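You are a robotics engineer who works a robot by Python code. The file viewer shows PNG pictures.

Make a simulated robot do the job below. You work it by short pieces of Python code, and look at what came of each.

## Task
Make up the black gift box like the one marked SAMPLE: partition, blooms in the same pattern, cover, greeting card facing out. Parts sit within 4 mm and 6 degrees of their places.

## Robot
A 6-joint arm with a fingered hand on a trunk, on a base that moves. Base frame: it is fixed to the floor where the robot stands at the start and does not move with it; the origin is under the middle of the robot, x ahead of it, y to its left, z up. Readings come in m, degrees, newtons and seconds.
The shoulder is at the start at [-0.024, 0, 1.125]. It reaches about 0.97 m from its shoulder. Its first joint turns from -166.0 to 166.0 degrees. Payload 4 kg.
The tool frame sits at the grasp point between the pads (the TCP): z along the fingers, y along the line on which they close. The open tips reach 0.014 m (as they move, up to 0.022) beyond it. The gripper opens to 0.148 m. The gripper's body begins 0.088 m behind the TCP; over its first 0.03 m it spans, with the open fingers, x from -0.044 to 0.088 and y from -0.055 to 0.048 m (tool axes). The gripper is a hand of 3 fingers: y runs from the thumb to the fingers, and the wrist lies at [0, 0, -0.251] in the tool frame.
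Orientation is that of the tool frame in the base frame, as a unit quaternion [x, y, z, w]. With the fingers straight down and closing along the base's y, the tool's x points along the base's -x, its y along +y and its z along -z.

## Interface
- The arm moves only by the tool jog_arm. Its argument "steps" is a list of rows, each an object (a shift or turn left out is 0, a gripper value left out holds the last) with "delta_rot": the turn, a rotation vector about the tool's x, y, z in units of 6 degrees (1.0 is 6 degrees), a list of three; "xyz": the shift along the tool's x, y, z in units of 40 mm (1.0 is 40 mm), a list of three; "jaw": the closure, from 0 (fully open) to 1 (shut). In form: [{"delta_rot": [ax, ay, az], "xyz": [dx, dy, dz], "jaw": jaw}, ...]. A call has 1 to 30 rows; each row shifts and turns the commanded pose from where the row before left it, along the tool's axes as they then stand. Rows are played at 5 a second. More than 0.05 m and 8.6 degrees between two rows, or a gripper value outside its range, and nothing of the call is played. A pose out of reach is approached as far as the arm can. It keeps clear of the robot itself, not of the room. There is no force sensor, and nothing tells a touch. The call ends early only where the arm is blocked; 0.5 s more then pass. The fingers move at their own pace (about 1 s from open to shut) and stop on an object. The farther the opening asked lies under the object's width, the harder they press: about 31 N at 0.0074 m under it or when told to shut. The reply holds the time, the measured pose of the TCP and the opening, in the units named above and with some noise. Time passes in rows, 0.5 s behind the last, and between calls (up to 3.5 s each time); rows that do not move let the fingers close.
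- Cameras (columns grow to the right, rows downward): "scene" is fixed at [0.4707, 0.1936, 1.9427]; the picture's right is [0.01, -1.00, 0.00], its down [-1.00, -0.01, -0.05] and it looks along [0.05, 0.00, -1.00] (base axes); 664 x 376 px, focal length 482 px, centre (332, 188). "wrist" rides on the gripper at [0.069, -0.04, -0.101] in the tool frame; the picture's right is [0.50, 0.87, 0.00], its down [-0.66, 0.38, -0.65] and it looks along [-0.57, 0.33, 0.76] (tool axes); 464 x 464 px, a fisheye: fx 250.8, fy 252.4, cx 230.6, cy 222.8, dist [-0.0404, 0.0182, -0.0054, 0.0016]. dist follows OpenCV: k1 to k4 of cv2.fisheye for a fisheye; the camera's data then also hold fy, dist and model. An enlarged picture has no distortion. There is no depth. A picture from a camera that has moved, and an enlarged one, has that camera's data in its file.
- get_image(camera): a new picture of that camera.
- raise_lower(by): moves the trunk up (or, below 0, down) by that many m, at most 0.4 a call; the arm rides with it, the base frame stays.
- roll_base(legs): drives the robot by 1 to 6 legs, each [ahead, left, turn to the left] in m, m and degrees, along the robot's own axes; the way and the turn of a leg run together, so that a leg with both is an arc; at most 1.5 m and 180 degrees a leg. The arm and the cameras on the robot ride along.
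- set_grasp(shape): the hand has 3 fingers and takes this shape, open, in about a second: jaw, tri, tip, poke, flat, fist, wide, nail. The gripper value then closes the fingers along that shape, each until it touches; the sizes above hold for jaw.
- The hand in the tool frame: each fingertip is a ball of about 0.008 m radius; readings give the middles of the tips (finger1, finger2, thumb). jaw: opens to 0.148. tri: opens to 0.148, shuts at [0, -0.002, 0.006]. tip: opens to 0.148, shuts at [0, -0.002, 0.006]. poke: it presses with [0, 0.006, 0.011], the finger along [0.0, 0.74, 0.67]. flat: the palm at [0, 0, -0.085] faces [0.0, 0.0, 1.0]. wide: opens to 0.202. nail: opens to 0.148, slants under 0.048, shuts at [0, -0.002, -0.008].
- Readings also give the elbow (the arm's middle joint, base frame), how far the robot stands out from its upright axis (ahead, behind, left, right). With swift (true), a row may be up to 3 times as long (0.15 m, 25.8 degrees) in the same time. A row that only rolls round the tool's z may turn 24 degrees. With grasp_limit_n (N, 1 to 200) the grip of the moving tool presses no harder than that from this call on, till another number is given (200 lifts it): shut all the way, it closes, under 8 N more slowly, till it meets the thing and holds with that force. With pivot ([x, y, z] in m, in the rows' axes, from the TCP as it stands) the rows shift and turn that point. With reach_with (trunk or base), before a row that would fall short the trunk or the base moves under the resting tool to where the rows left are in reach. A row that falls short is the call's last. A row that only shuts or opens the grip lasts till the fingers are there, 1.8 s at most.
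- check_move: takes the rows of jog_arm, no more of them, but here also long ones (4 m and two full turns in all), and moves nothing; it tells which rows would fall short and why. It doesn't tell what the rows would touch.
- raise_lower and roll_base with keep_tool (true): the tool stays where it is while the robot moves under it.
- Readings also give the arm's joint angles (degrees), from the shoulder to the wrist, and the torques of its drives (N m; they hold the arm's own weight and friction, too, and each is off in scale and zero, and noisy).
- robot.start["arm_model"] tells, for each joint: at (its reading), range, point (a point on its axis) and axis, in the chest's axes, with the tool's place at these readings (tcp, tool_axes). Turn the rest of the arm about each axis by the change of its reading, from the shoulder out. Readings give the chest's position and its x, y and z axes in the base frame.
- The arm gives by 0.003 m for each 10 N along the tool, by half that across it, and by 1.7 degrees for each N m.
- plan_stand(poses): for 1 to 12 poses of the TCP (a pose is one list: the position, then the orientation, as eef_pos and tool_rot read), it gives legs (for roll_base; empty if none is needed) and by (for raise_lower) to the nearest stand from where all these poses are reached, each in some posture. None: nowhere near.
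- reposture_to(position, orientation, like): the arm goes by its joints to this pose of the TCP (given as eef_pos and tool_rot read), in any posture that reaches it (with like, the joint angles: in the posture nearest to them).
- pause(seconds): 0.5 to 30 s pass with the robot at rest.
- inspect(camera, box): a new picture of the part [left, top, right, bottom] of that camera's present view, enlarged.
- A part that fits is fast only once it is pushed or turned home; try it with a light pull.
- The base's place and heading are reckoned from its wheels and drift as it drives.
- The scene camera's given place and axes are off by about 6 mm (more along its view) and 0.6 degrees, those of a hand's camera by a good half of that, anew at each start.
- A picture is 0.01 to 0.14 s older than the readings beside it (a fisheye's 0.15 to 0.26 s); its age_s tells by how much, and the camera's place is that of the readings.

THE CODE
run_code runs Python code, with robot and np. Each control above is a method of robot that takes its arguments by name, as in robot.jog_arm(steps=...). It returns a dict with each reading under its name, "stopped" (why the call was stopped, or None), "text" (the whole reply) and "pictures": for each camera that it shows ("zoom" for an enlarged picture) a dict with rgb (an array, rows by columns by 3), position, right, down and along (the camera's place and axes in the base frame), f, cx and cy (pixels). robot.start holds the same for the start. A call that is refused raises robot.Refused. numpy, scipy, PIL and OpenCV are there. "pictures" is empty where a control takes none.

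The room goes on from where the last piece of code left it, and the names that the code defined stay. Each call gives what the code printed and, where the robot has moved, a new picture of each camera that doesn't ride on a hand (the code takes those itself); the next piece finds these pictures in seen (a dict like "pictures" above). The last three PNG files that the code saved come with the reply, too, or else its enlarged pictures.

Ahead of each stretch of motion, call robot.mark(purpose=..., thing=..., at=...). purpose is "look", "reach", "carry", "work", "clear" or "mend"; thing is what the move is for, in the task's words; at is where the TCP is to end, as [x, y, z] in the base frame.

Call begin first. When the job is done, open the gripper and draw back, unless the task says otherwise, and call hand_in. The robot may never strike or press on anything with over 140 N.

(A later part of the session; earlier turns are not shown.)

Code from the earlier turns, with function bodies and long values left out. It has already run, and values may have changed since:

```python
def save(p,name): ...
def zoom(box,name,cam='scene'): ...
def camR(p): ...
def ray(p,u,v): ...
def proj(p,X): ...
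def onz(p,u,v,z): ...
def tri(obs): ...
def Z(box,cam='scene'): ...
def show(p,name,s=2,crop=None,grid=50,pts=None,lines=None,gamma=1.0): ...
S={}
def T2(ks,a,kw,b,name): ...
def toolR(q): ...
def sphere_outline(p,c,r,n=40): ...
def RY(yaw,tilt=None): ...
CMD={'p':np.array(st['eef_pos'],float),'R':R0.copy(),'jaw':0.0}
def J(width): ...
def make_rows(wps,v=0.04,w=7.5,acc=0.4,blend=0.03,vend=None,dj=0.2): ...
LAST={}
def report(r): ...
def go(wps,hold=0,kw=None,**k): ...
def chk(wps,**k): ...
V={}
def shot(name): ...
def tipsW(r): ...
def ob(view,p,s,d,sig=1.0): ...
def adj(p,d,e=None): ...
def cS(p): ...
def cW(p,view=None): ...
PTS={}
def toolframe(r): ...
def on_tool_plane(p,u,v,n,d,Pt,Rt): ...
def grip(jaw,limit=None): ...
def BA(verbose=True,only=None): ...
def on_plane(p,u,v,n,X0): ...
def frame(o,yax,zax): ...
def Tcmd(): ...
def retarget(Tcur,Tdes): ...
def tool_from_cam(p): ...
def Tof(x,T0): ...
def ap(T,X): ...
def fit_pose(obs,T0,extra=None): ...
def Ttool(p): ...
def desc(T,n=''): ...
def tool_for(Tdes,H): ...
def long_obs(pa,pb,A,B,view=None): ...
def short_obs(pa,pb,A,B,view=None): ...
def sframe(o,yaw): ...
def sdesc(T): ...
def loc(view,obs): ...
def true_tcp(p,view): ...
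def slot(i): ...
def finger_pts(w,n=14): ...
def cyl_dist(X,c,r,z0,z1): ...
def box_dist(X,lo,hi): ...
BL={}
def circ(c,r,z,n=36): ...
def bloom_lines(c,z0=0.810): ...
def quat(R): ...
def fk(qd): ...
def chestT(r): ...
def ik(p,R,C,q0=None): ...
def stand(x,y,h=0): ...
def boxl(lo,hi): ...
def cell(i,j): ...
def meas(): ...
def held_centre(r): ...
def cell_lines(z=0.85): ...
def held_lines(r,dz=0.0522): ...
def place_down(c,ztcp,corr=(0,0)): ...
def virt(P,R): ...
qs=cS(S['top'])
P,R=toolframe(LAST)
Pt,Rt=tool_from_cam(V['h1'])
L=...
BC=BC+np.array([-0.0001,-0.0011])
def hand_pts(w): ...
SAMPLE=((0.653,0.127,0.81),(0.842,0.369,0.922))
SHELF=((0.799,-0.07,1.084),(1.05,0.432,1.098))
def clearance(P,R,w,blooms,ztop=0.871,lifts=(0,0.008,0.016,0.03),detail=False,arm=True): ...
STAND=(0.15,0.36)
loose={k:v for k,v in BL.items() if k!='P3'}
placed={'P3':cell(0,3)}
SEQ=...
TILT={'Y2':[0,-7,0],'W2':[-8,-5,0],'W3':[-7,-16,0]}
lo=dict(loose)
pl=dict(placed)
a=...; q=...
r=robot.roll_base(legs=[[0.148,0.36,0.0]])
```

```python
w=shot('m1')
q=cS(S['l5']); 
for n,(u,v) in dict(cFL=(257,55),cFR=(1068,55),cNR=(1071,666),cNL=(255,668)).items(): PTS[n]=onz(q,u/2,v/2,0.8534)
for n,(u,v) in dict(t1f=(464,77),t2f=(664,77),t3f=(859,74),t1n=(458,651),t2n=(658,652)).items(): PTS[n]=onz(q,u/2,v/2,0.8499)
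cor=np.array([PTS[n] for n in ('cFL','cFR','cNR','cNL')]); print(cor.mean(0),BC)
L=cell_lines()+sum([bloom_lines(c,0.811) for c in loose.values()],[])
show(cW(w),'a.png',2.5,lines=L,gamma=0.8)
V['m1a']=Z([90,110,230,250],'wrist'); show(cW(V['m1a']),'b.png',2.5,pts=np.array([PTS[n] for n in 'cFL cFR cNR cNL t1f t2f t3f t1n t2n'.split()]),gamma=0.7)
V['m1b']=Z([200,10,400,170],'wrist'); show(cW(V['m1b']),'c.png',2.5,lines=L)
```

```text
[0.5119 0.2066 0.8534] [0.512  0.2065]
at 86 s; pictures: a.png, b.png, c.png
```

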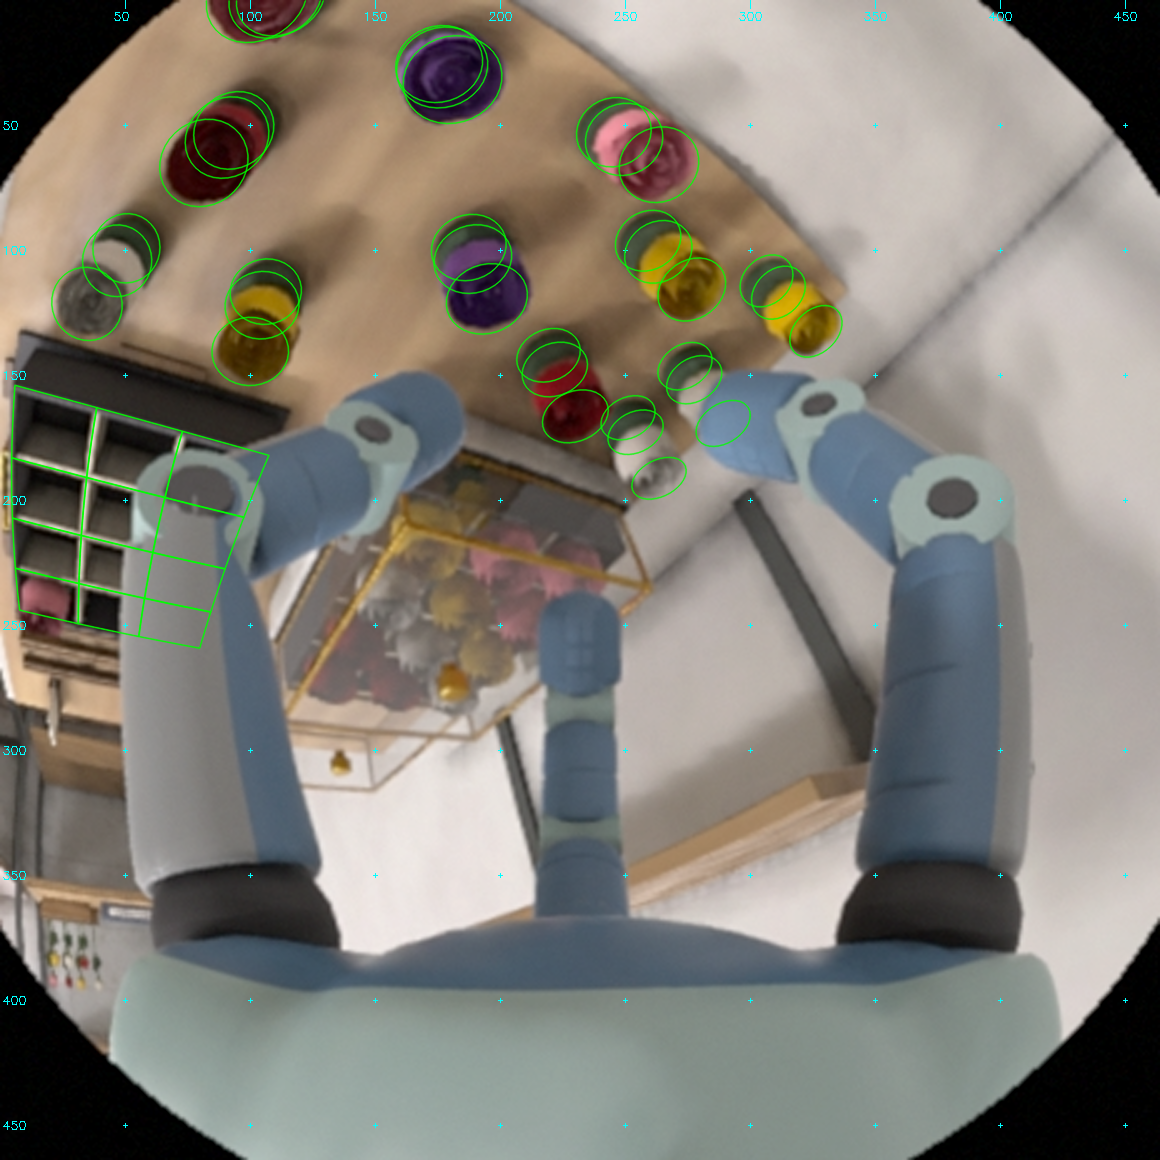

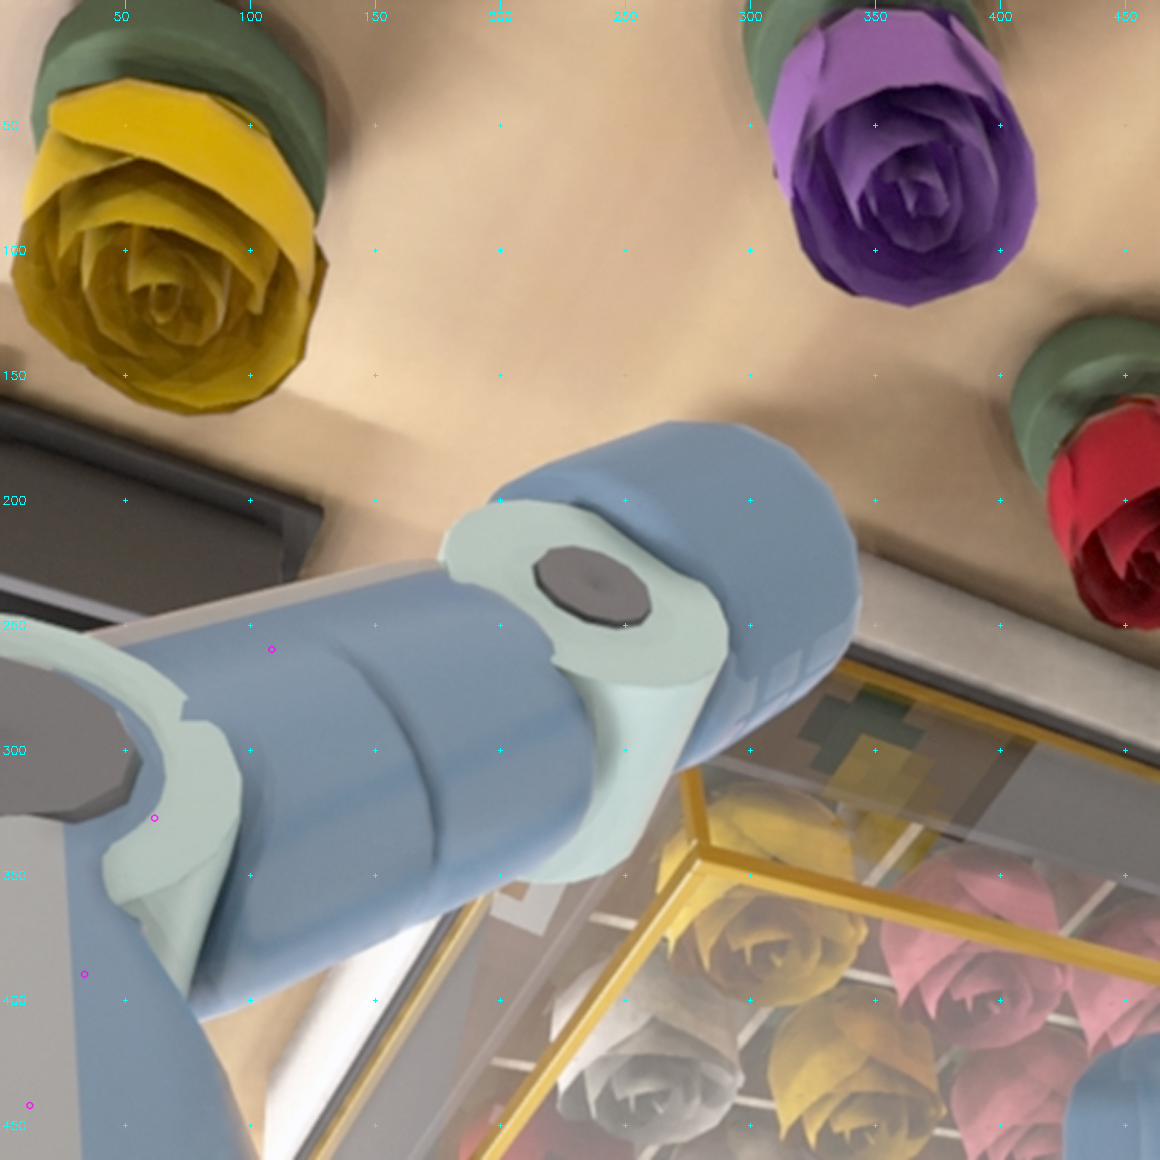

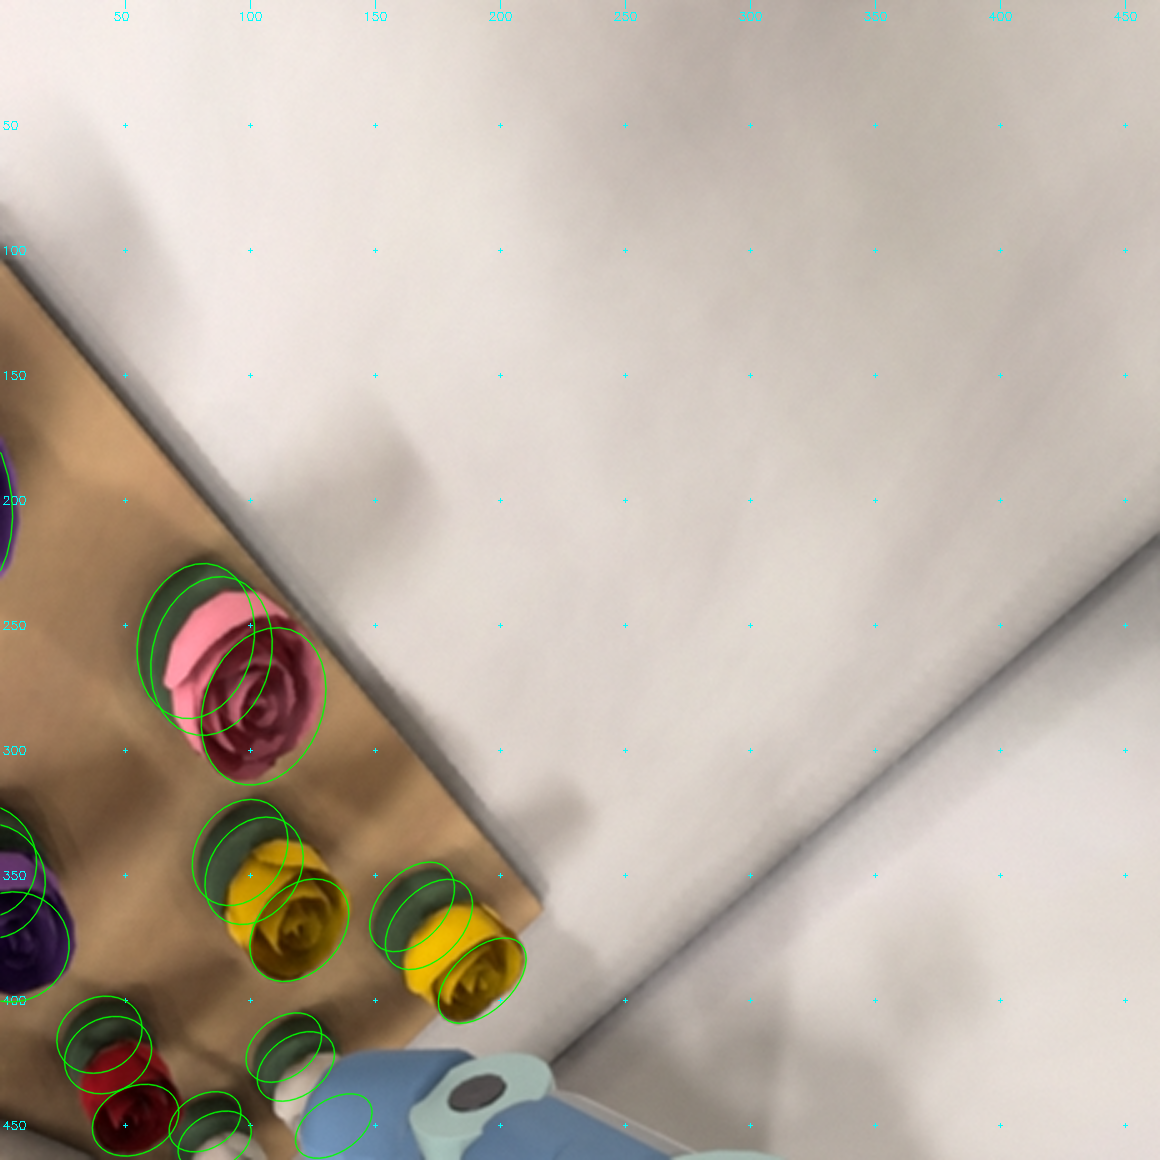

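```python
CMD['p']=meas()+[0.0005,0.0005,-0.001]; CMD['R']=toolR(LAST['tool_rot'])
ZG=0.8660; ZC=0.943; WO=0.053
BOXW=((0.425,0.093,0.81),(0.599,0.321,0.8534))
def path_clear(wps,held=None,skip=None,**k):
    rows,path=make_rows(wps,**k); worst=(1,None,None)
    for i,(p,R,j) in enumerate(path):
        w=0.038 if held is not None else 0.148*(1-j)
        d=clearance(p,R,w,{a:b for a,b in loose.items() if a!=skip},0.871,(0,),True)
        d.update({a+'*':v for a,v in clearance(p,R,w,{a:b for a,b in placed.items() if a!=skip},0.876,(0,),True).items()})
        if held is not None:
            bot=p+R@held; ring=bot+np.c_[0.021*np.cos(np.linspace(0,6.28,16)),0.021*np.sin(np.linspace(0,6.28,16)),np.zeros(16)]
            for a,b in loose.items():
                if a!=skip: d['held-'+a]=cyl_dist(ring,b,0.0205,0.80,0.872).min()
            for a,b in placed.items(): d['held-'+a]=cyl_dist(ring,b,0.0205,0.80,0.877).min()
            d['held-sample']=box_dist(ring,*SAMPLE).min(); d['held-box']=box_dist(ring,*BOXW).min()
        a=min(d,key=d.get)
        if d[a]<worst[0]: worst=(round(float(d[a]),4),a,i)
    return worst,len(rows)
def safe_go(wps,held=None,skip=None,minc=0.003,hold=0,**k):
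    c,n=path_clear(wps,held,skip,**k); print('clearance',c,'rows',n)
    assert c[0]>=minc,'path too tight'
    rows,_=make_rows(wps,**k); t_=robot.check_move(steps=rows[:30])['text'].split('\n')[0]
    assert 'every row is in reach' in t_,t_
    r=go(wps,hold=hold,**k); assert not r['stopped']; return r
NAME={'P':'pink bloom','Y':'yellow bloom','W':'white bloom','R':'red bloom'}
def reach(k,psi,tilt=None,via=(),from_box=True,zg=None,skip=None):
    global PG,RG
    RG=RY(psi,tilt); PG=np.r_[loose[k],zg or ZG]
    robot.mark(purpose='reach',thing=NAME[k[0]],at=PG.tolist())
    wp=[(CMD['p']+[0,0,0.045],)] if from_box else []
    wp+=list(via)+[(PG+[0,0,0.052],RG,J(WO)),(PG+[0.001,0.0005,0.024],)]
    return safe_go(wp,v=0.045,w=8,blend=0.022,acc=0.34,hold=1,skip=skip)
def take(k,corr=(0,0,0)):
    global ZP,HELD,RP
    d=PG+np.array(corr)-meas()+[0,0,0.0005]; p0=CMD['p'].copy()
    go([(p0+d*[1,1,0.3],),(p0+d,)],v=0.016,acc=0.5,blend=0.004)
    r=grip(1.0,6); assert 0.033<r['gripper_width']<0.043
    P,RP=toolframe(r); o=held_centre(r)+[0,0,0.006]; cw=P+RP@o
    HELD=RP.T@(np.r_[cw[:2],0.811]-P); ZP=P[2]; print('bloom at',cw[:2],'planned',loose[k],'held',HELD); loose.pop(k)
def carry(k,ij,psi,via=None,Rp=None):
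    global TG
    Rp=RY(psi) if Rp is None else Rp
    TG=np.r_[cell(*ij),0.8161]-Rp@HELD
    robot.mark(purpose='carry',thing=NAME[k[0]]+' into its cell',at=TG.tolist())
    h=ZC-ZG
    wp=(list(via) if via is not None else [(CMD['p']+[0,0,h+0.006],)])+[(TG+[0.001,0.001,h-0.003],Rp),(TG+[0.001,0.001,0.047],)]
    return safe_go(wp,held=HELD,v=0.04,w=7,blend=0.018,acc=0.3,hold=1)
def put(k,ij,corr=(0,0,0),wopen=0.049):
    d=TG+np.array(corr)-meas()+[0,0,0.0008]; p0=CMD['p'].copy(); print('descend',d)
    r=go([(p0+d*[1,1,0.2],),(p0+d,)],v=0.016,acc=0.34,blend=0.005); print(r['joint torques'][1],'bottom at',meas()+toolR(r['tool_rot'])@HELD,'cell',cell(*ij))
    robot.mark(purpose='clear',thing=NAME[k[0]],at=(TG+[0,0,0.045]).tolist())
    r=grip(J(wopen)); placed[k]=cell(*ij); return r
def view_held(name,ij=None):
    p=Z([110,60,360,310],'wrist'); P,R=toolframe(LAST); bot=P+R@HELD; up=R@RP.T@[0,0,1.]
    L=cell_lines()+[circ(bot+up*h_,rr,(bot+up*h_)[2]) for rr,h_ in ((0.021,0),(0.021,0.016),(0.019,0.058))]
    show(cW(p),name,2,lines=L,gamma=0.7); return p
r=reach('P1',45,from_box=False)
p=Z([150,110,320,290],'wrist'); show(cW(p),'a.png',1.5,lines=bloom_lines(loose['P1'],0.811))
take('P1'); r=carry('P1',(1,3),38); view_held('b.png');
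```

```text
clearance (0.0108, 'P1', 7) rows 8
t 87.8 pos [0.4881 0.5412 0.8909] err mm [-0.2  0.2  0.9] rot err [ 0.36 -0.03  0.08] w 0.0524 stop None
t 88.7 pos [0.4855 0.5411 0.8654] err mm [-2.   0.8 -0.2] rot err [ 0.36 -0.03 -0.03] w 0.0524 stop None
t 89.8 pos [0.4855 0.541  0.8656] err mm [-2.   0.7  0. ] rot err [ 0.42 -0.18 -0.18] w 0.0378 stop None
[[0.0222, 0.0126, 0.0062], [-0.0244, 0.014, 0.0068], [0.0, -0.0272, 0.0061]]
bloom at [0.4864 0.5398] planned [0.4873 0.5405] held [-0.0017 -0.0006  0.0546]
clearance (0.0097, 'held-box', 15) rows 16
t 93.6 pos [0.5116 0.1265 0.9152] err mm [-1.6 -0.  -2.5] rot err [ 0.18  0.18 -0.17] w 0.038 stop None
at 94 s; pictures: scene, a.png, b.png
```

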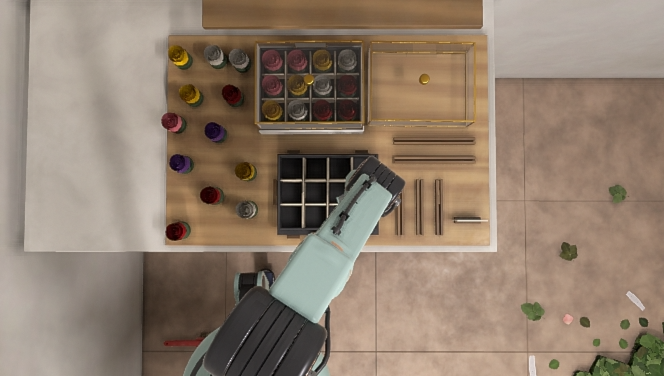

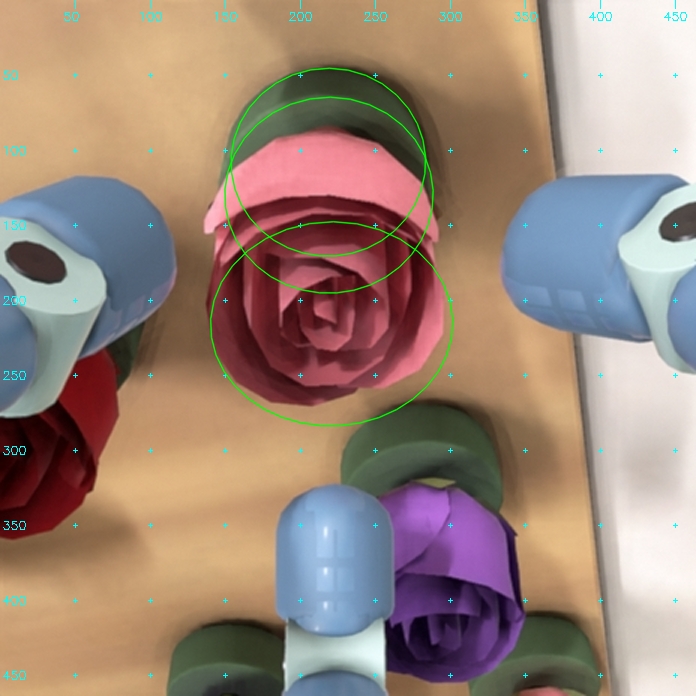

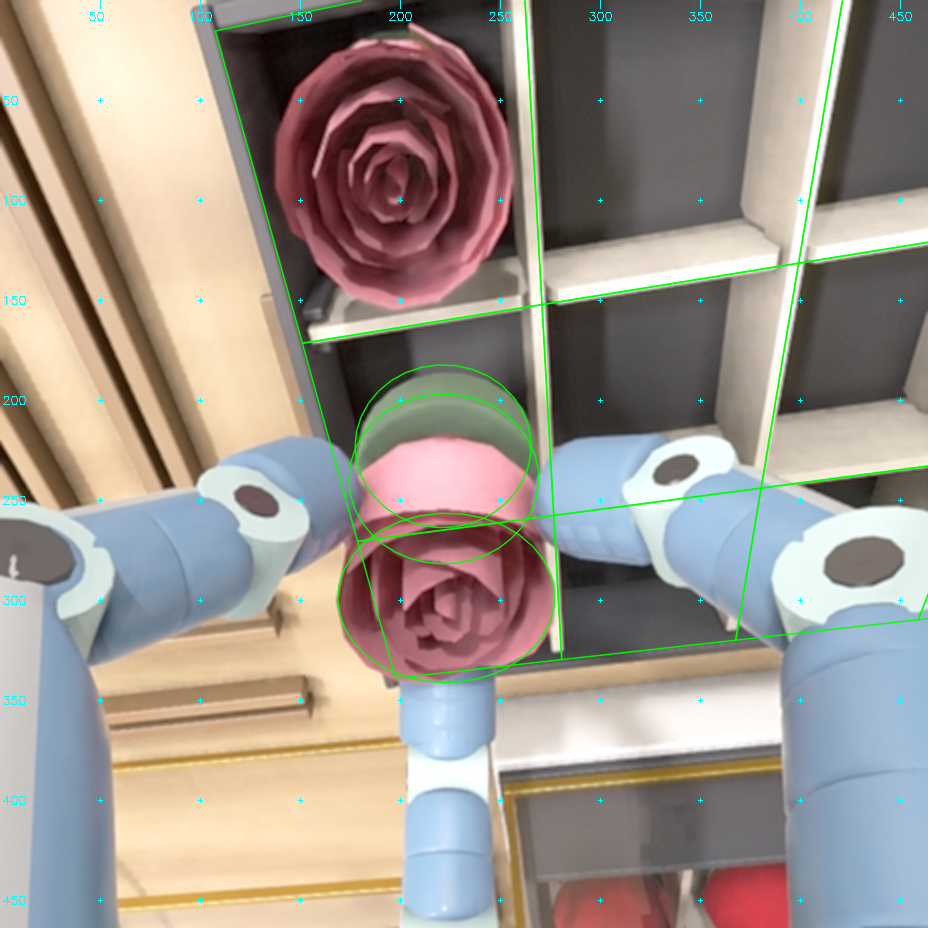

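```python
put('P1',(1,3),(-0.001,-0.0013,0))
r=reach('P2',30,via=[(np.r_[cell(1,1),0.925],)],skip='P1')
p=Z([150,110,320,290],'wrist'); show(cW(p),'a.png',1.5,lines=bloom_lines(loose['P2'],0.811))
def box_view(name):
    p=Z([268,148,388,240]); L=[circ(c,0.019,0.874) for c in placed.values()]
    show(cS(p),name,2,crop=(110,10,560,370),gamma=0.7,lines=L,pts=np.array([np.r_[c,0.873] for c in placed.values()]+[PTS[n] for n in ('cFL','cFR','cNR','cNL')])); return p
box_view('c.png')
take('P2'); r=carry('P2',(0,2),50); view_held('b.png');
```

```text
descend [-0.0004 -0.0023 -0.0437]
t 95.0 pos [0.5119 0.1241 0.8738] err mm [-0.9 -0.2 -0.2] rot err [ 0.18  0.18 -0.17] w 0.038 stop None
-17.63 bottom at [0.5126 0.1228 0.8192] cell [0.5131 0.124 ]
t 96.1 pos [0.5119 0.124  0.8741] err mm [-0.9 -0.3  0.1] rot err [ 0.18  0.18 -0.17] w 0.0477 stop None
[[0.0284, 0.0161, 0.0063], [-0.0279, 0.0158, 0.0059], [0.0003, -0.0322, 0.0061]]
clearance (0.0109, 'P2', 13) rows 14
t 99.2 pos [0.6706 0.5638 0.8901] err mm [-0.2  0.5  0.1] rot err [ 0.    0.   -0.02] w 0.0515 stop None
t 100.3 pos [0.6688 0.5631 0.8667] err mm [-1.1  0.8  0.3] rot err [ 0.    0.   -0.02] w 0.0515 stop None
t 101.5 pos [0.6688 0.5631 0.8662] err mm [-1.1  0.8 -0.2] rot err [ 0.    0.   -0.02] w 0.0377 stop None
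[[0.0223, 0.0144, 0.0061], [-0.0238, 0.0148, 0.0062], [0.0003, -0.0259, 0.0061]]
bloom at [0.67   0.5634] planned [0.6698 0.5628] held [-0.0009  0.0009  0.0552]
clearance (0.0097, 'held-box', 15) rows 16
t 105.1 pos [0.4585 0.1785 0.9173] err mm [ 1.4 -0.8 -1. ] rot err [0.26 0.01 0.1 ] w 0.0374 stop None
at 105 s; pictures: scene, a.png, c.png, b.png
```

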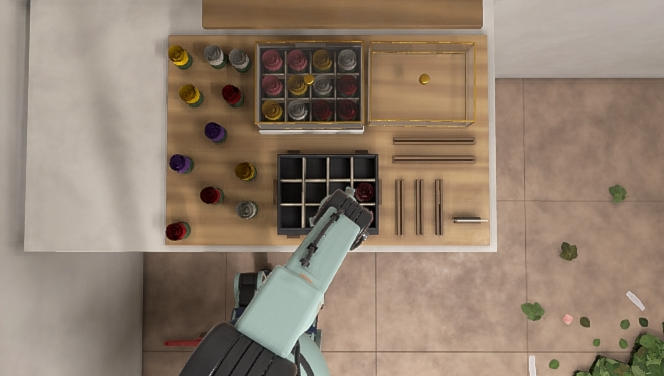

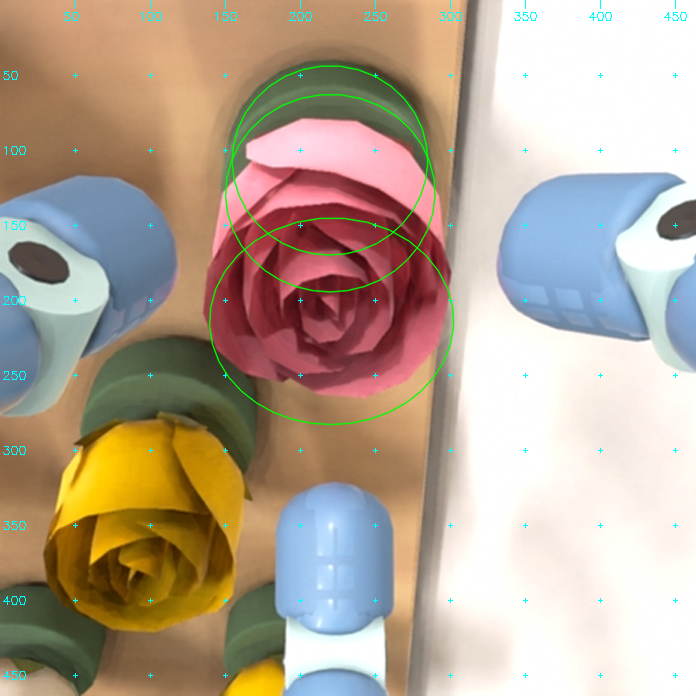

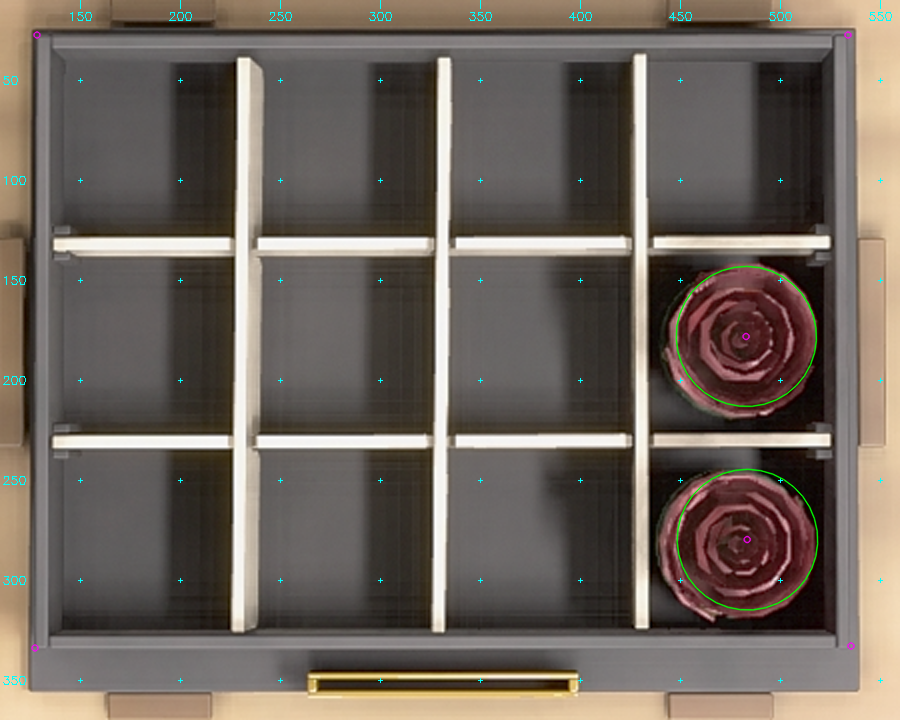

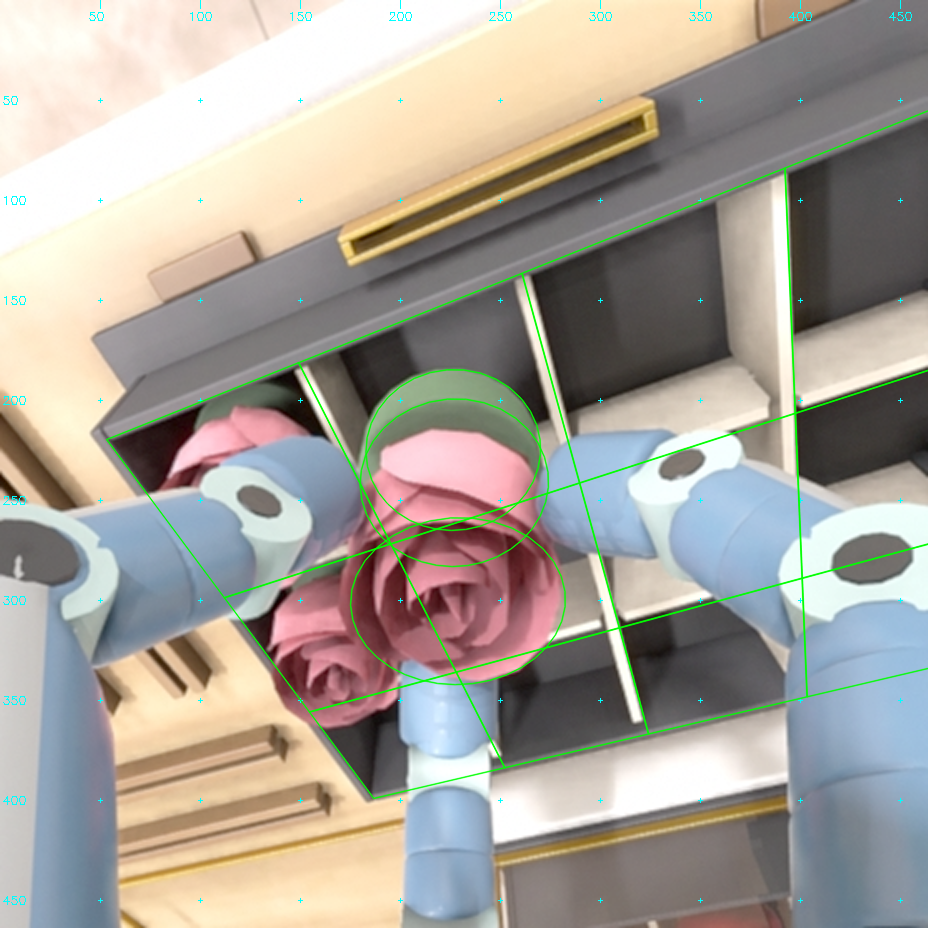

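```python
def expected_err():
    e=meas()-CMD['p']; return np.array([0.5*e[0]-0.0006,0.6*e[1],0.2*e[2]])
def put(k,ij,corr=(-0.0003,-0.001,0),wopen=0.049):
    d=TG+np.array(corr)+[0,0,0.0005]-expected_err()-CMD['p']; p0=CMD['p'].copy()
    r=go([(p0+d*[1,1,0.2],),(p0+d,)],v=0.016,acc=0.34,blend=0.005); print(r['joint torques'][1],'bottom at',meas()+toolR(r['tool_rot'])@HELD,'cell',cell(*ij))
    robot.mark(purpose='clear',thing=NAME[k[0]],at=(TG+[0,0,0.045]).tolist())
    r=grip(J(wopen)); placed[k]=cell(*ij); return r
def take(k,corr=(0,0,0)):
    global ZP,HELD,RP
    d=PG+np.array(corr)-expected_err()-CMD['p']; p0=CMD['p'].copy()
    go([(p0+d*[1,1,0.3],),(p0+d,)],v=0.016,acc=0.5,blend=0.004)
    r=grip(1.0,6); assert 0.033<r['gripper_width']<0.043
    P,RP=toolframe(r); o=held_centre(r)+[0,0,0.006]; cw=P+RP@o
    HELD=RP.T@(np.r_[cw[:2],0.811]-P); ZP=P[2]; print('bloom at',cw[:2],'planned',loose[k],'held',HELD); loose.pop(k)
put('P2',(0,2))
r=reach('Y1',45,skip='P2')
p=Z([150,110,320,290],'wrist'); show(cW(p),'a.png',1.5,lines=bloom_lines(loose['Y1'],0.811))
take('Y1'); r=carry('Y1',(2,3),38); view_held('b.png'); box_view('c.png');
```

```text
t 106.4 pos [0.4555 0.1788 0.8705] err mm [-0.2  0.9 -1.5] rot err [ 0.1  -0.05  0.1 ] w 0.0389 stop None
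-15.61 bottom at [0.4568 0.1788 0.8153] cell [0.4573 0.1783]
t 107.6 pos [0.4555 0.1788 0.8709] err mm [-0.2  0.9 -1.1] rot err [0.15 0.06 0.1 ] w 0.0477 stop None
[[0.0279, 0.0156, 0.0056], [-0.0278, 0.0158, 0.0062], [-0.0002, -0.0322, 0.0063]]
clearance (0.0108, 'Y1', 8) rows 9
t 109.8 pos [0.5581 0.3957 0.8885] err mm [ 0.7  1.  -1.5] rot err [ 0.11 -0.04 -0.28] w 0.0514 stop None
t 110.9 pos [0.5556 0.3945 0.8659] err mm [-1.   0.9 -0.4] rot err [ 0.06 -0.15 -0.28] w 0.0514 stop None
t 112.1 pos [0.5559 0.3946 0.866 ] err mm [-0.7  1.  -0.3] rot err [ 0.17 -0.19 -0.18] w 0.038 stop None
[[0.0239, 0.013, 0.0049], [-0.0223, 0.0131, 0.0068], [-0.0004, -0.0263, 0.0058]]
bloom at [0.5555 0.3953] planned [0.5564 0.3942] held [ 0.0008 -0.0001  0.055 ]
clearance (0.0097, 'held-box', 11) rows 12
t 115.0 pos [0.5672 0.1265 0.9162] err mm [-2.6  1.1 -1.9] rot err [0.18 0.18 0.19] w 0.0373 stop None
at 115 s; pictures: scene, a.png, b.png, c.png
```

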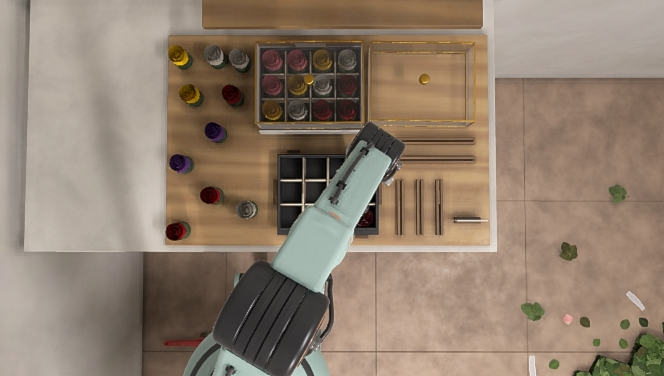

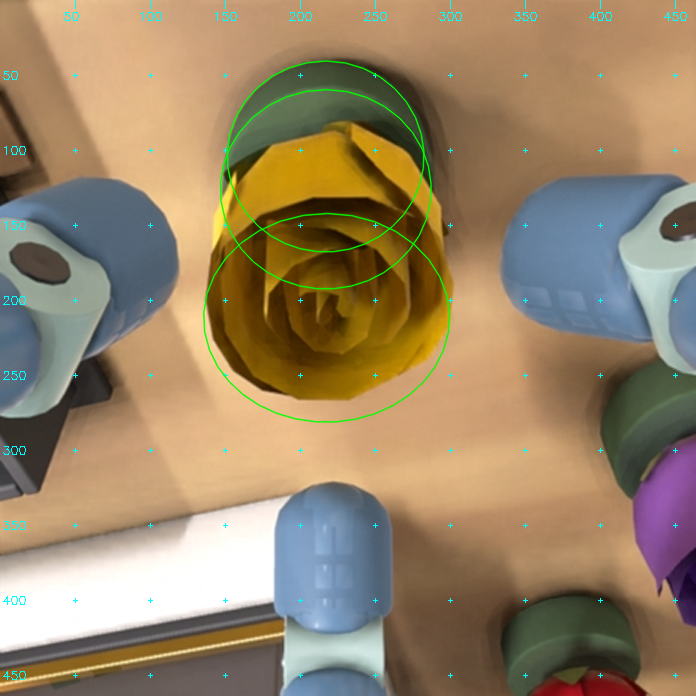

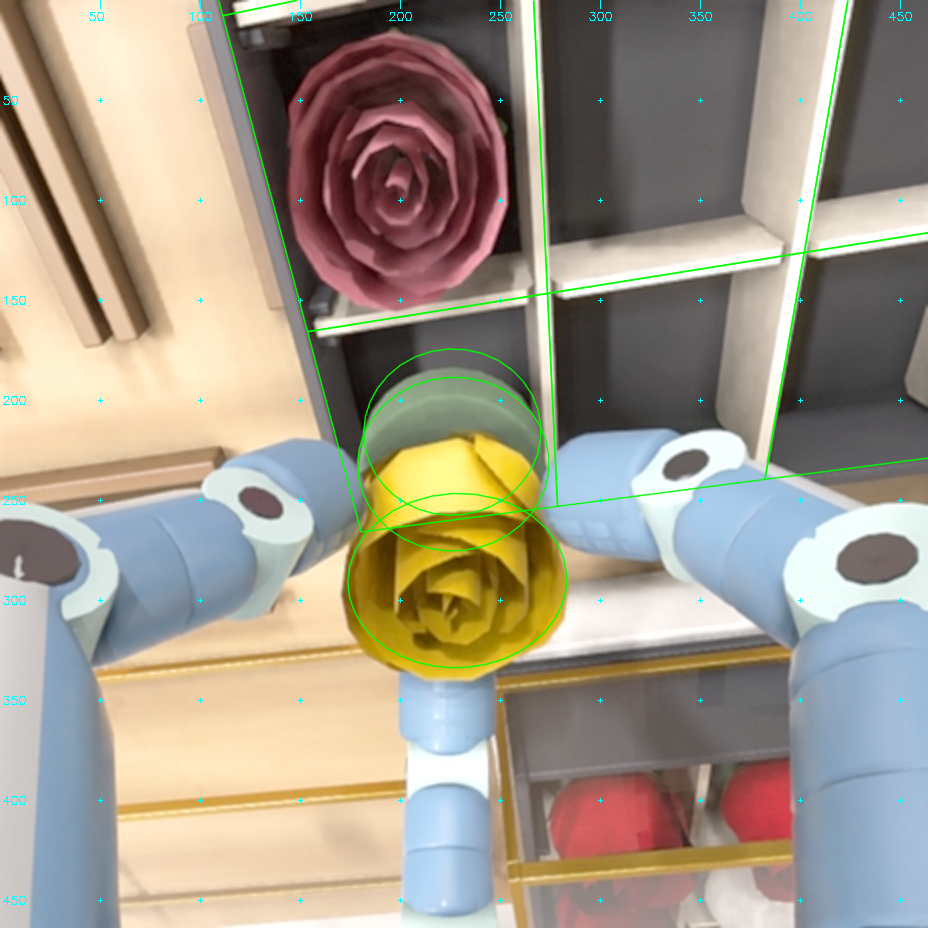

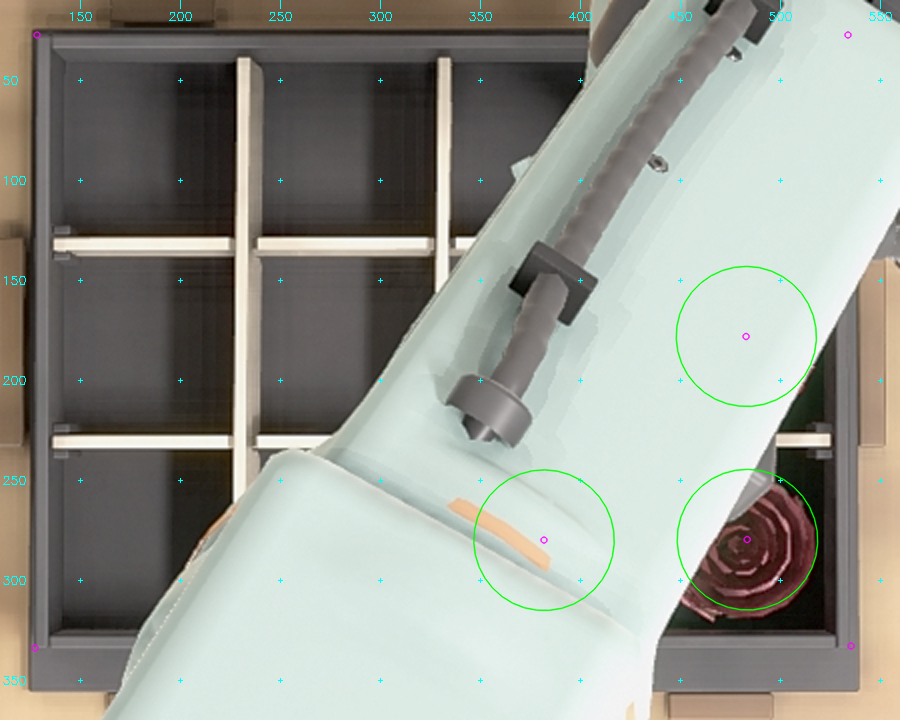

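```python
def held_centre2(r): return 0.25*held_centre(r)+0.75*np.array([-0.0011,0.0008,0])
def take(k,corr=(0,0,0)):
    global ZP,HELD,RP
    d=PG+np.array(corr)-expected_err()-CMD['p']; p0=CMD['p'].copy()
    go([(p0+d*[1,1,0.3],),(p0+d,)],v=0.016,acc=0.5,blend=0.004)
    r=grip(1.0,6); assert 0.033<r['gripper_width']<0.044
    P,RP=toolframe(r); o=held_centre2(r)+[0,0,0.006]; cw=P+RP@o
    HELD=RP.T@(np.r_[cw[:2],0.811]-P); ZP=P[2]; print('bloom at',cw[:2],'planned',loose[k],'held',HELD); loose.pop(k)
HELD=np.array([-0.001,0.0008,0.055]); TG=np.r_[cell(2,3),0.8161]-CMD['R']@HELD
put('Y1',(2,3),(-0.0003,-0.0015,0))
r=reach('Y3',45,via=[((0.58,0.33,0.93),)],skip='Y1')
p=Z([150,110,320,290],'wrist'); show(cW(p),'a.png',1.5,lines=bloom_lines(loose['Y3'],0.811)); box_view('c.png')
take('Y3'); r=carry('Y3',(1,2),45,via=[(CMD['p']+[0,0,0.083],),((0.59,0.40,0.945),)]); view_held('b.png');
```

```text
t 116.4 pos [0.5668 0.1219 0.8713] err mm [-1.6 -0.7 -0.7] rot err [0.18 0.18 0.19] w 0.037 stop None
-19.59 bottom at [0.5679 0.1221 0.8163] cell [0.5681 0.1248]
t 117.4 pos [0.5667 0.1219 0.8715] err mm [-1.7 -0.7 -0.5] rot err [0.04 0.11 0.19] w 0.048 stop None
[[0.0296, 0.0156, 0.0059], [-0.0279, 0.0165, 0.006], [0.0002, -0.0319, 0.0059]]
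clearance (-0.0058, 'sample', 7) rows 14
Traceback (most recent call last):
  File "code82", line 12, in <module>
    r=reach('Y3',45,via=[((0.58,0.33,0.93),)],skip='Y1')
  File "code79", line 33, in reach
    return safe_go(wp,v=0.045,w=8,blend=0.022,acc=0.34,hold=1,skip=skip)
  File "code79", line 22, in safe_go
    assert c[0]>=minc,'path too tight'
           ^^^^^^^^^^
AssertionError: path too tight
at 117 s; pictures: scene
```

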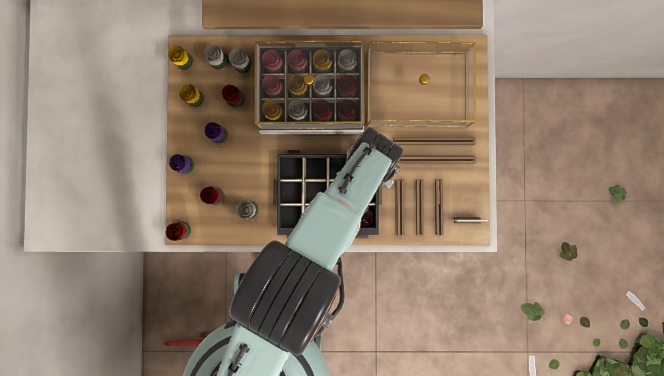

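```python
import inspect as _i
print(loose); print(placed); print(CMD); print(meas())
```

```text
{'U1': array([0.5733, 0.5435]), 'R1': array([0.5008, 0.4713]), 'W1': array([0.4694, 0.392 ]), 'R2': array([0.4198, 0.5471]), 'Y2': array([0.8211, 0.5528]), 'W2': array([0.8218, 0.469 ]), 'W3': array([0.8164, 0.4133]), 'Y3': array([0.7319, 0.5238]), 'R3': array([0.7312, 0.4278]), 'U2': array([0.6456, 0.4652])}
{'P3': array([0.4581, 0.1233]), 'P1': array([0.5131, 0.124 ]), 'P2': array([0.4573, 0.1783]), 'Y1': array([0.5681, 0.1248])}
{'p': array([0.5684, 0.1226, 0.872 ]), 'R': array([[-0.788 ,  0.6157,  0.    ],
       [ 0.6157,  0.788 ,  0.    ],
       [ 0.    ,  0.    , -1.    ]]), 'jaw': 0.6689189189189189}
[0.5667 0.1219 0.8715]
at 117 s; pictures: none, as the robot has not moved
```

```python
print(SAMPLE,SHELF,BOXW,STAND)
def try_reach(k,psi,tilt=None,via=(),from_box=True,zg=None,skip=None):
    RG=RY(psi,tilt); PG=np.r_[loose[k],zg or ZG]
    wp=[(CMD['p']+[0,0,0.045],)] if from_box else []
    wp+=list(via)+[(PG+[0,0,0.052],RG,J(WO)),(PG+[0.001,0.0005,0.024],)]
    return path_clear(wp,None,skip,v=0.045,w=8,blend=0.022,acc=0.34)
for via in ([((0.56,0.40,0.93),)],[((0.585,0.40,0.935),)],[((0.60,0.42,0.935),)],[((0.60,0.36,0.945),)],[((0.62,0.33,0.955),)]):
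    print(via,try_reach('Y3',45,via=via,skip='Y1'))
```

```text
((0.653, 0.127, 0.81), (0.842, 0.369, 0.922)) ((0.799, -0.07, 1.084), (1.05, 0.432, 1.098)) ((0.425, 0.093, 0.81), (0.599, 0.321, 0.8534)) (0.15, 0.36)
[((0.56, 0.4, 0.93),)] ((0.0108, 'Y3', 14), 15)
[((0.585, 0.4, 0.935),)] ((0.0108, 'Y3', 13), 14)
[((0.6, 0.42, 0.935),)] ((0.0108, 'Y3', 13), 14)
[((0.6, 0.36, 0.945),)] ((0.0064, 'sample', 7), 14)
[((0.62, 0.33, 0.955),)] ((0.0108, 'Y3', 13), 14)
at 117 s; pictures: none, as the robot has not moved
```

```python
r=reach('Y3',45,via=[((0.585,0.40,0.935),)],skip='Y1')
box_view('a.png')
p=Z([110,60,360,310],'wrist'); 
show(cW(p),'b.png',2,lines=[circ(loose['Y3'],0.019,0.869),circ(loose['Y3'],0.021,0.811)],gamma=0.7)
```

```text
clearance (0.0108, 'Y3', 13) rows 14
t 120.6 pos [0.7323 0.5264 0.888 ] err mm [-0.6  2.1 -2. ] rot err [ 0.17 -0.19 -0.03] w 0.0514 stop None
at 121 s; pictures: scene, a.png, b.png
```

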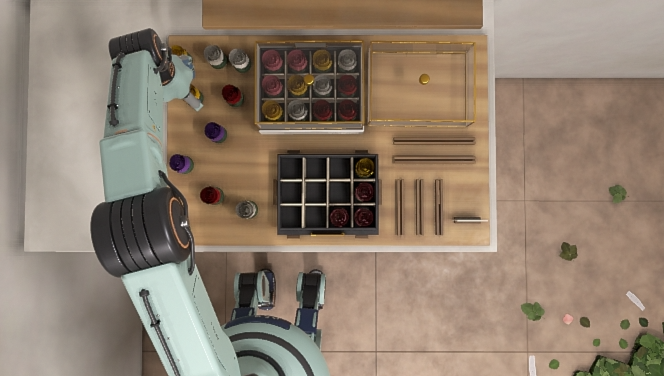

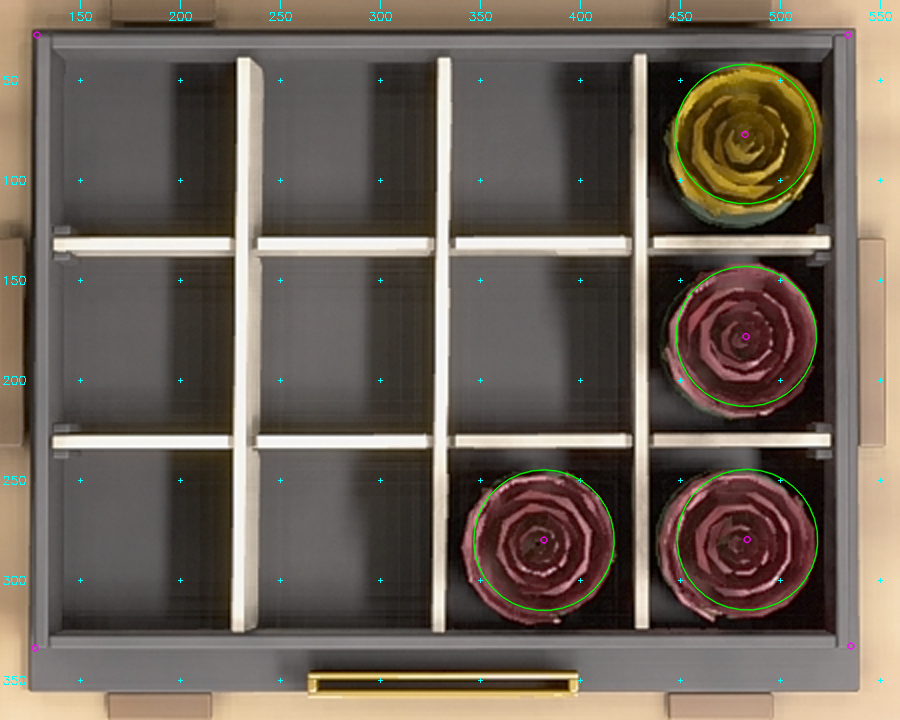

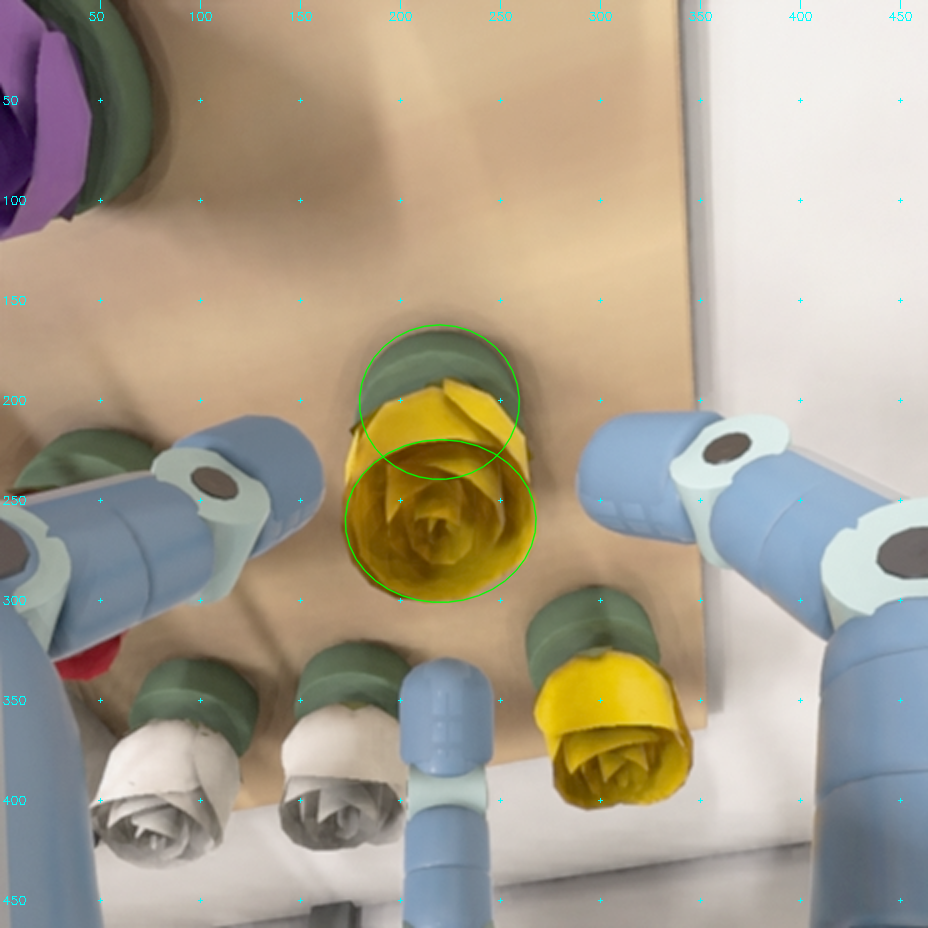

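```python
take('Y3')
r=carry('Y3',(1,2),45,via=[(CMD['p']+[0,0,0.083],),((0.59,0.42,0.945),)])
p=view_held('a.png')
```

```text
t 121.7 pos [0.7316 0.5237 0.8666] err mm [-1.2  1.1  0.2] rot err [ 0.27 -0.24 -0.18] w 0.0514 stop None
t 122.8 pos [0.7316 0.5236 0.8663] err mm [-1.2  1.  -0.1] rot err [ 0.27 -0.24 -0.18] w 0.0373 stop None
[[0.0224, 0.0129, 0.0057], [-0.0231, 0.0126, 0.0067], [-0.0003, -0.0275, 0.0057]]
bloom at [0.7325 0.5233] planned [0.7319 0.5238] held [-0.0009  0.0001  0.0553]
clearance (0.0097, 'held-box', 15) rows 16
t 126.6 pos [0.5126 0.1802 0.9155] err mm [-0.1 -0.4 -2.9] rot err [ 0.06 -0.15 -0.13] w 0.0379 stop None
at 127 s; pictures: scene, a.png
```

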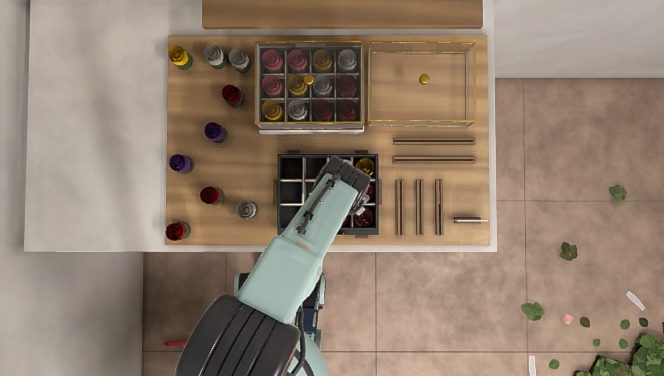

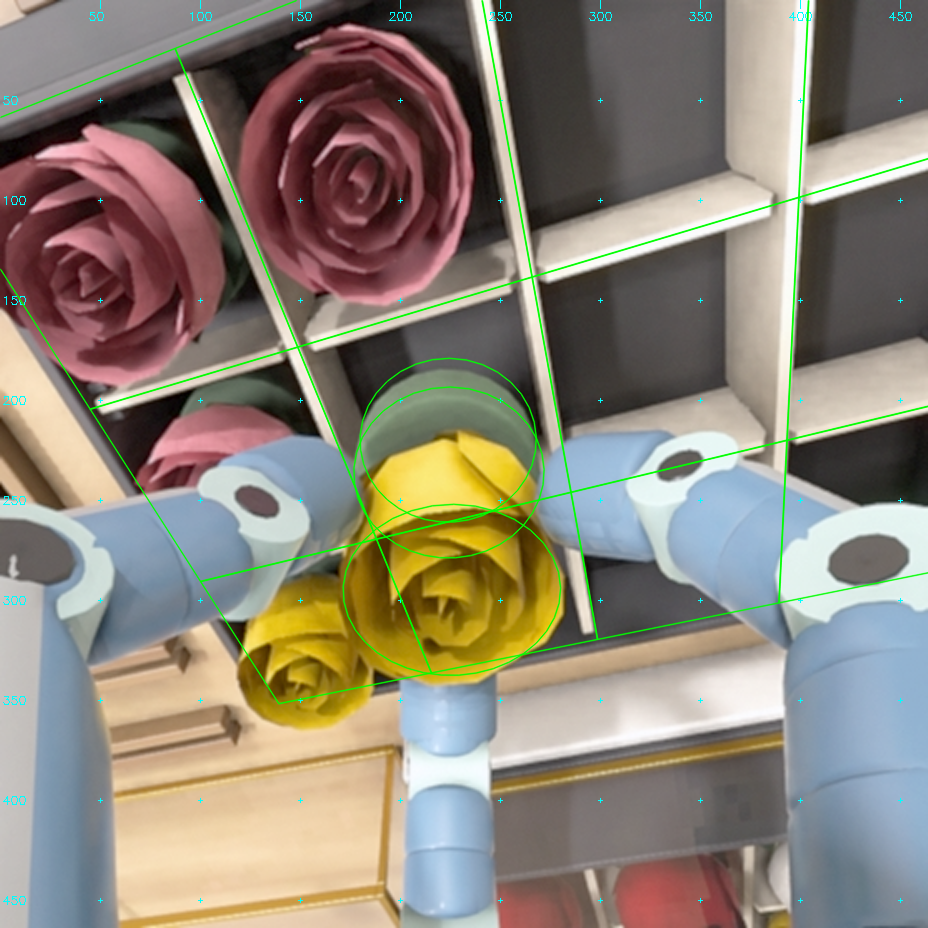

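```python
r=put('Y3',(1,2))
for psi in (45,52,60):
  for via in ([((0.585,0.40,0.935),)],[((0.60,0.42,0.94),)]):
    print(psi,via,try_reach('Y2',psi,[0,-7,0],via=via,skip='Y3'), clearance(np.r_[loose['Y2'],ZG],RY(psi,[0,-7,0]),WO,{a:b for a,b in loose.items() if a!='Y2'},detail=True))
```

```text
t 128.0 pos [0.5115 0.1798 0.8721] err mm [-0.5  0.9 -0.4] rot err [-0.04 -0.11 -0.13] w 0.0379 stop None
-16.61 bottom at [0.5123 0.1791 0.8168] cell [0.5123 0.179 ]
t 129.1 pos [0.5115 0.1798 0.8725] err mm [-0.5  0.9  0. ] rot err [ 0.06 -0.15 -0.13] w 0.0488 stop None
[[0.0283, 0.0158, 0.0064], [-0.0269, 0.0159, 0.0052], [0.0004, -0.0317, 0.0055]]
45 [((0.585, 0.4, 0.935),)] ((0.0084, 'Y2', 14), 15) {'W2': np.float64(0.030009118947835926), 'sample': np.float64(0.13190631540043096), 'shelf': np.float64(0.060318739540294534)}
45 [((0.6, 0.42, 0.94),)] ((0.0084, 'Y2', 14), 15) {'W2': np.float64(0.030009118947835926), 'sample': np.float64(0.13190631540043096), 'shelf': np.float64(0.060318739540294534)}
52 [((0.585, 0.4, 0.935),)] ((0.0081, 'Y2', 14), 15) {'W2': np.float64(0.03550377631246532), 'sample': np.float64(0.13693772834265083), 'shelf': np.float64(0.060318739540294534)}
52 [((0.6, 0.42, 0.94),)] ((0.0081, 'Y2', 14), 15) {'W2': np.float64(0.03550377631246532), 'sample': np.float64(0.13693772834265083), 'shelf': np.float64(0.060318739540294534)}
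60 [((0.585, 0.4, 0.935),)] ((0.0078, 'Y2', 14), 15) {'W2': np.float64(0.040657544922370246), 'sample': np.float64(0.13883280723191793), 'shelf': np.float64(0.060318739540294534)}
60 [((0.6, 0.42, 0.94),)] ((0.0078, 'Y2', 14), 15) {'W2': np.float64(0.040657544922370246), 'sample': np.float64(0.13883280723191793), 'shelf': np.float64(0.060318739540294534)}
at 129 s; pictures: scene
```

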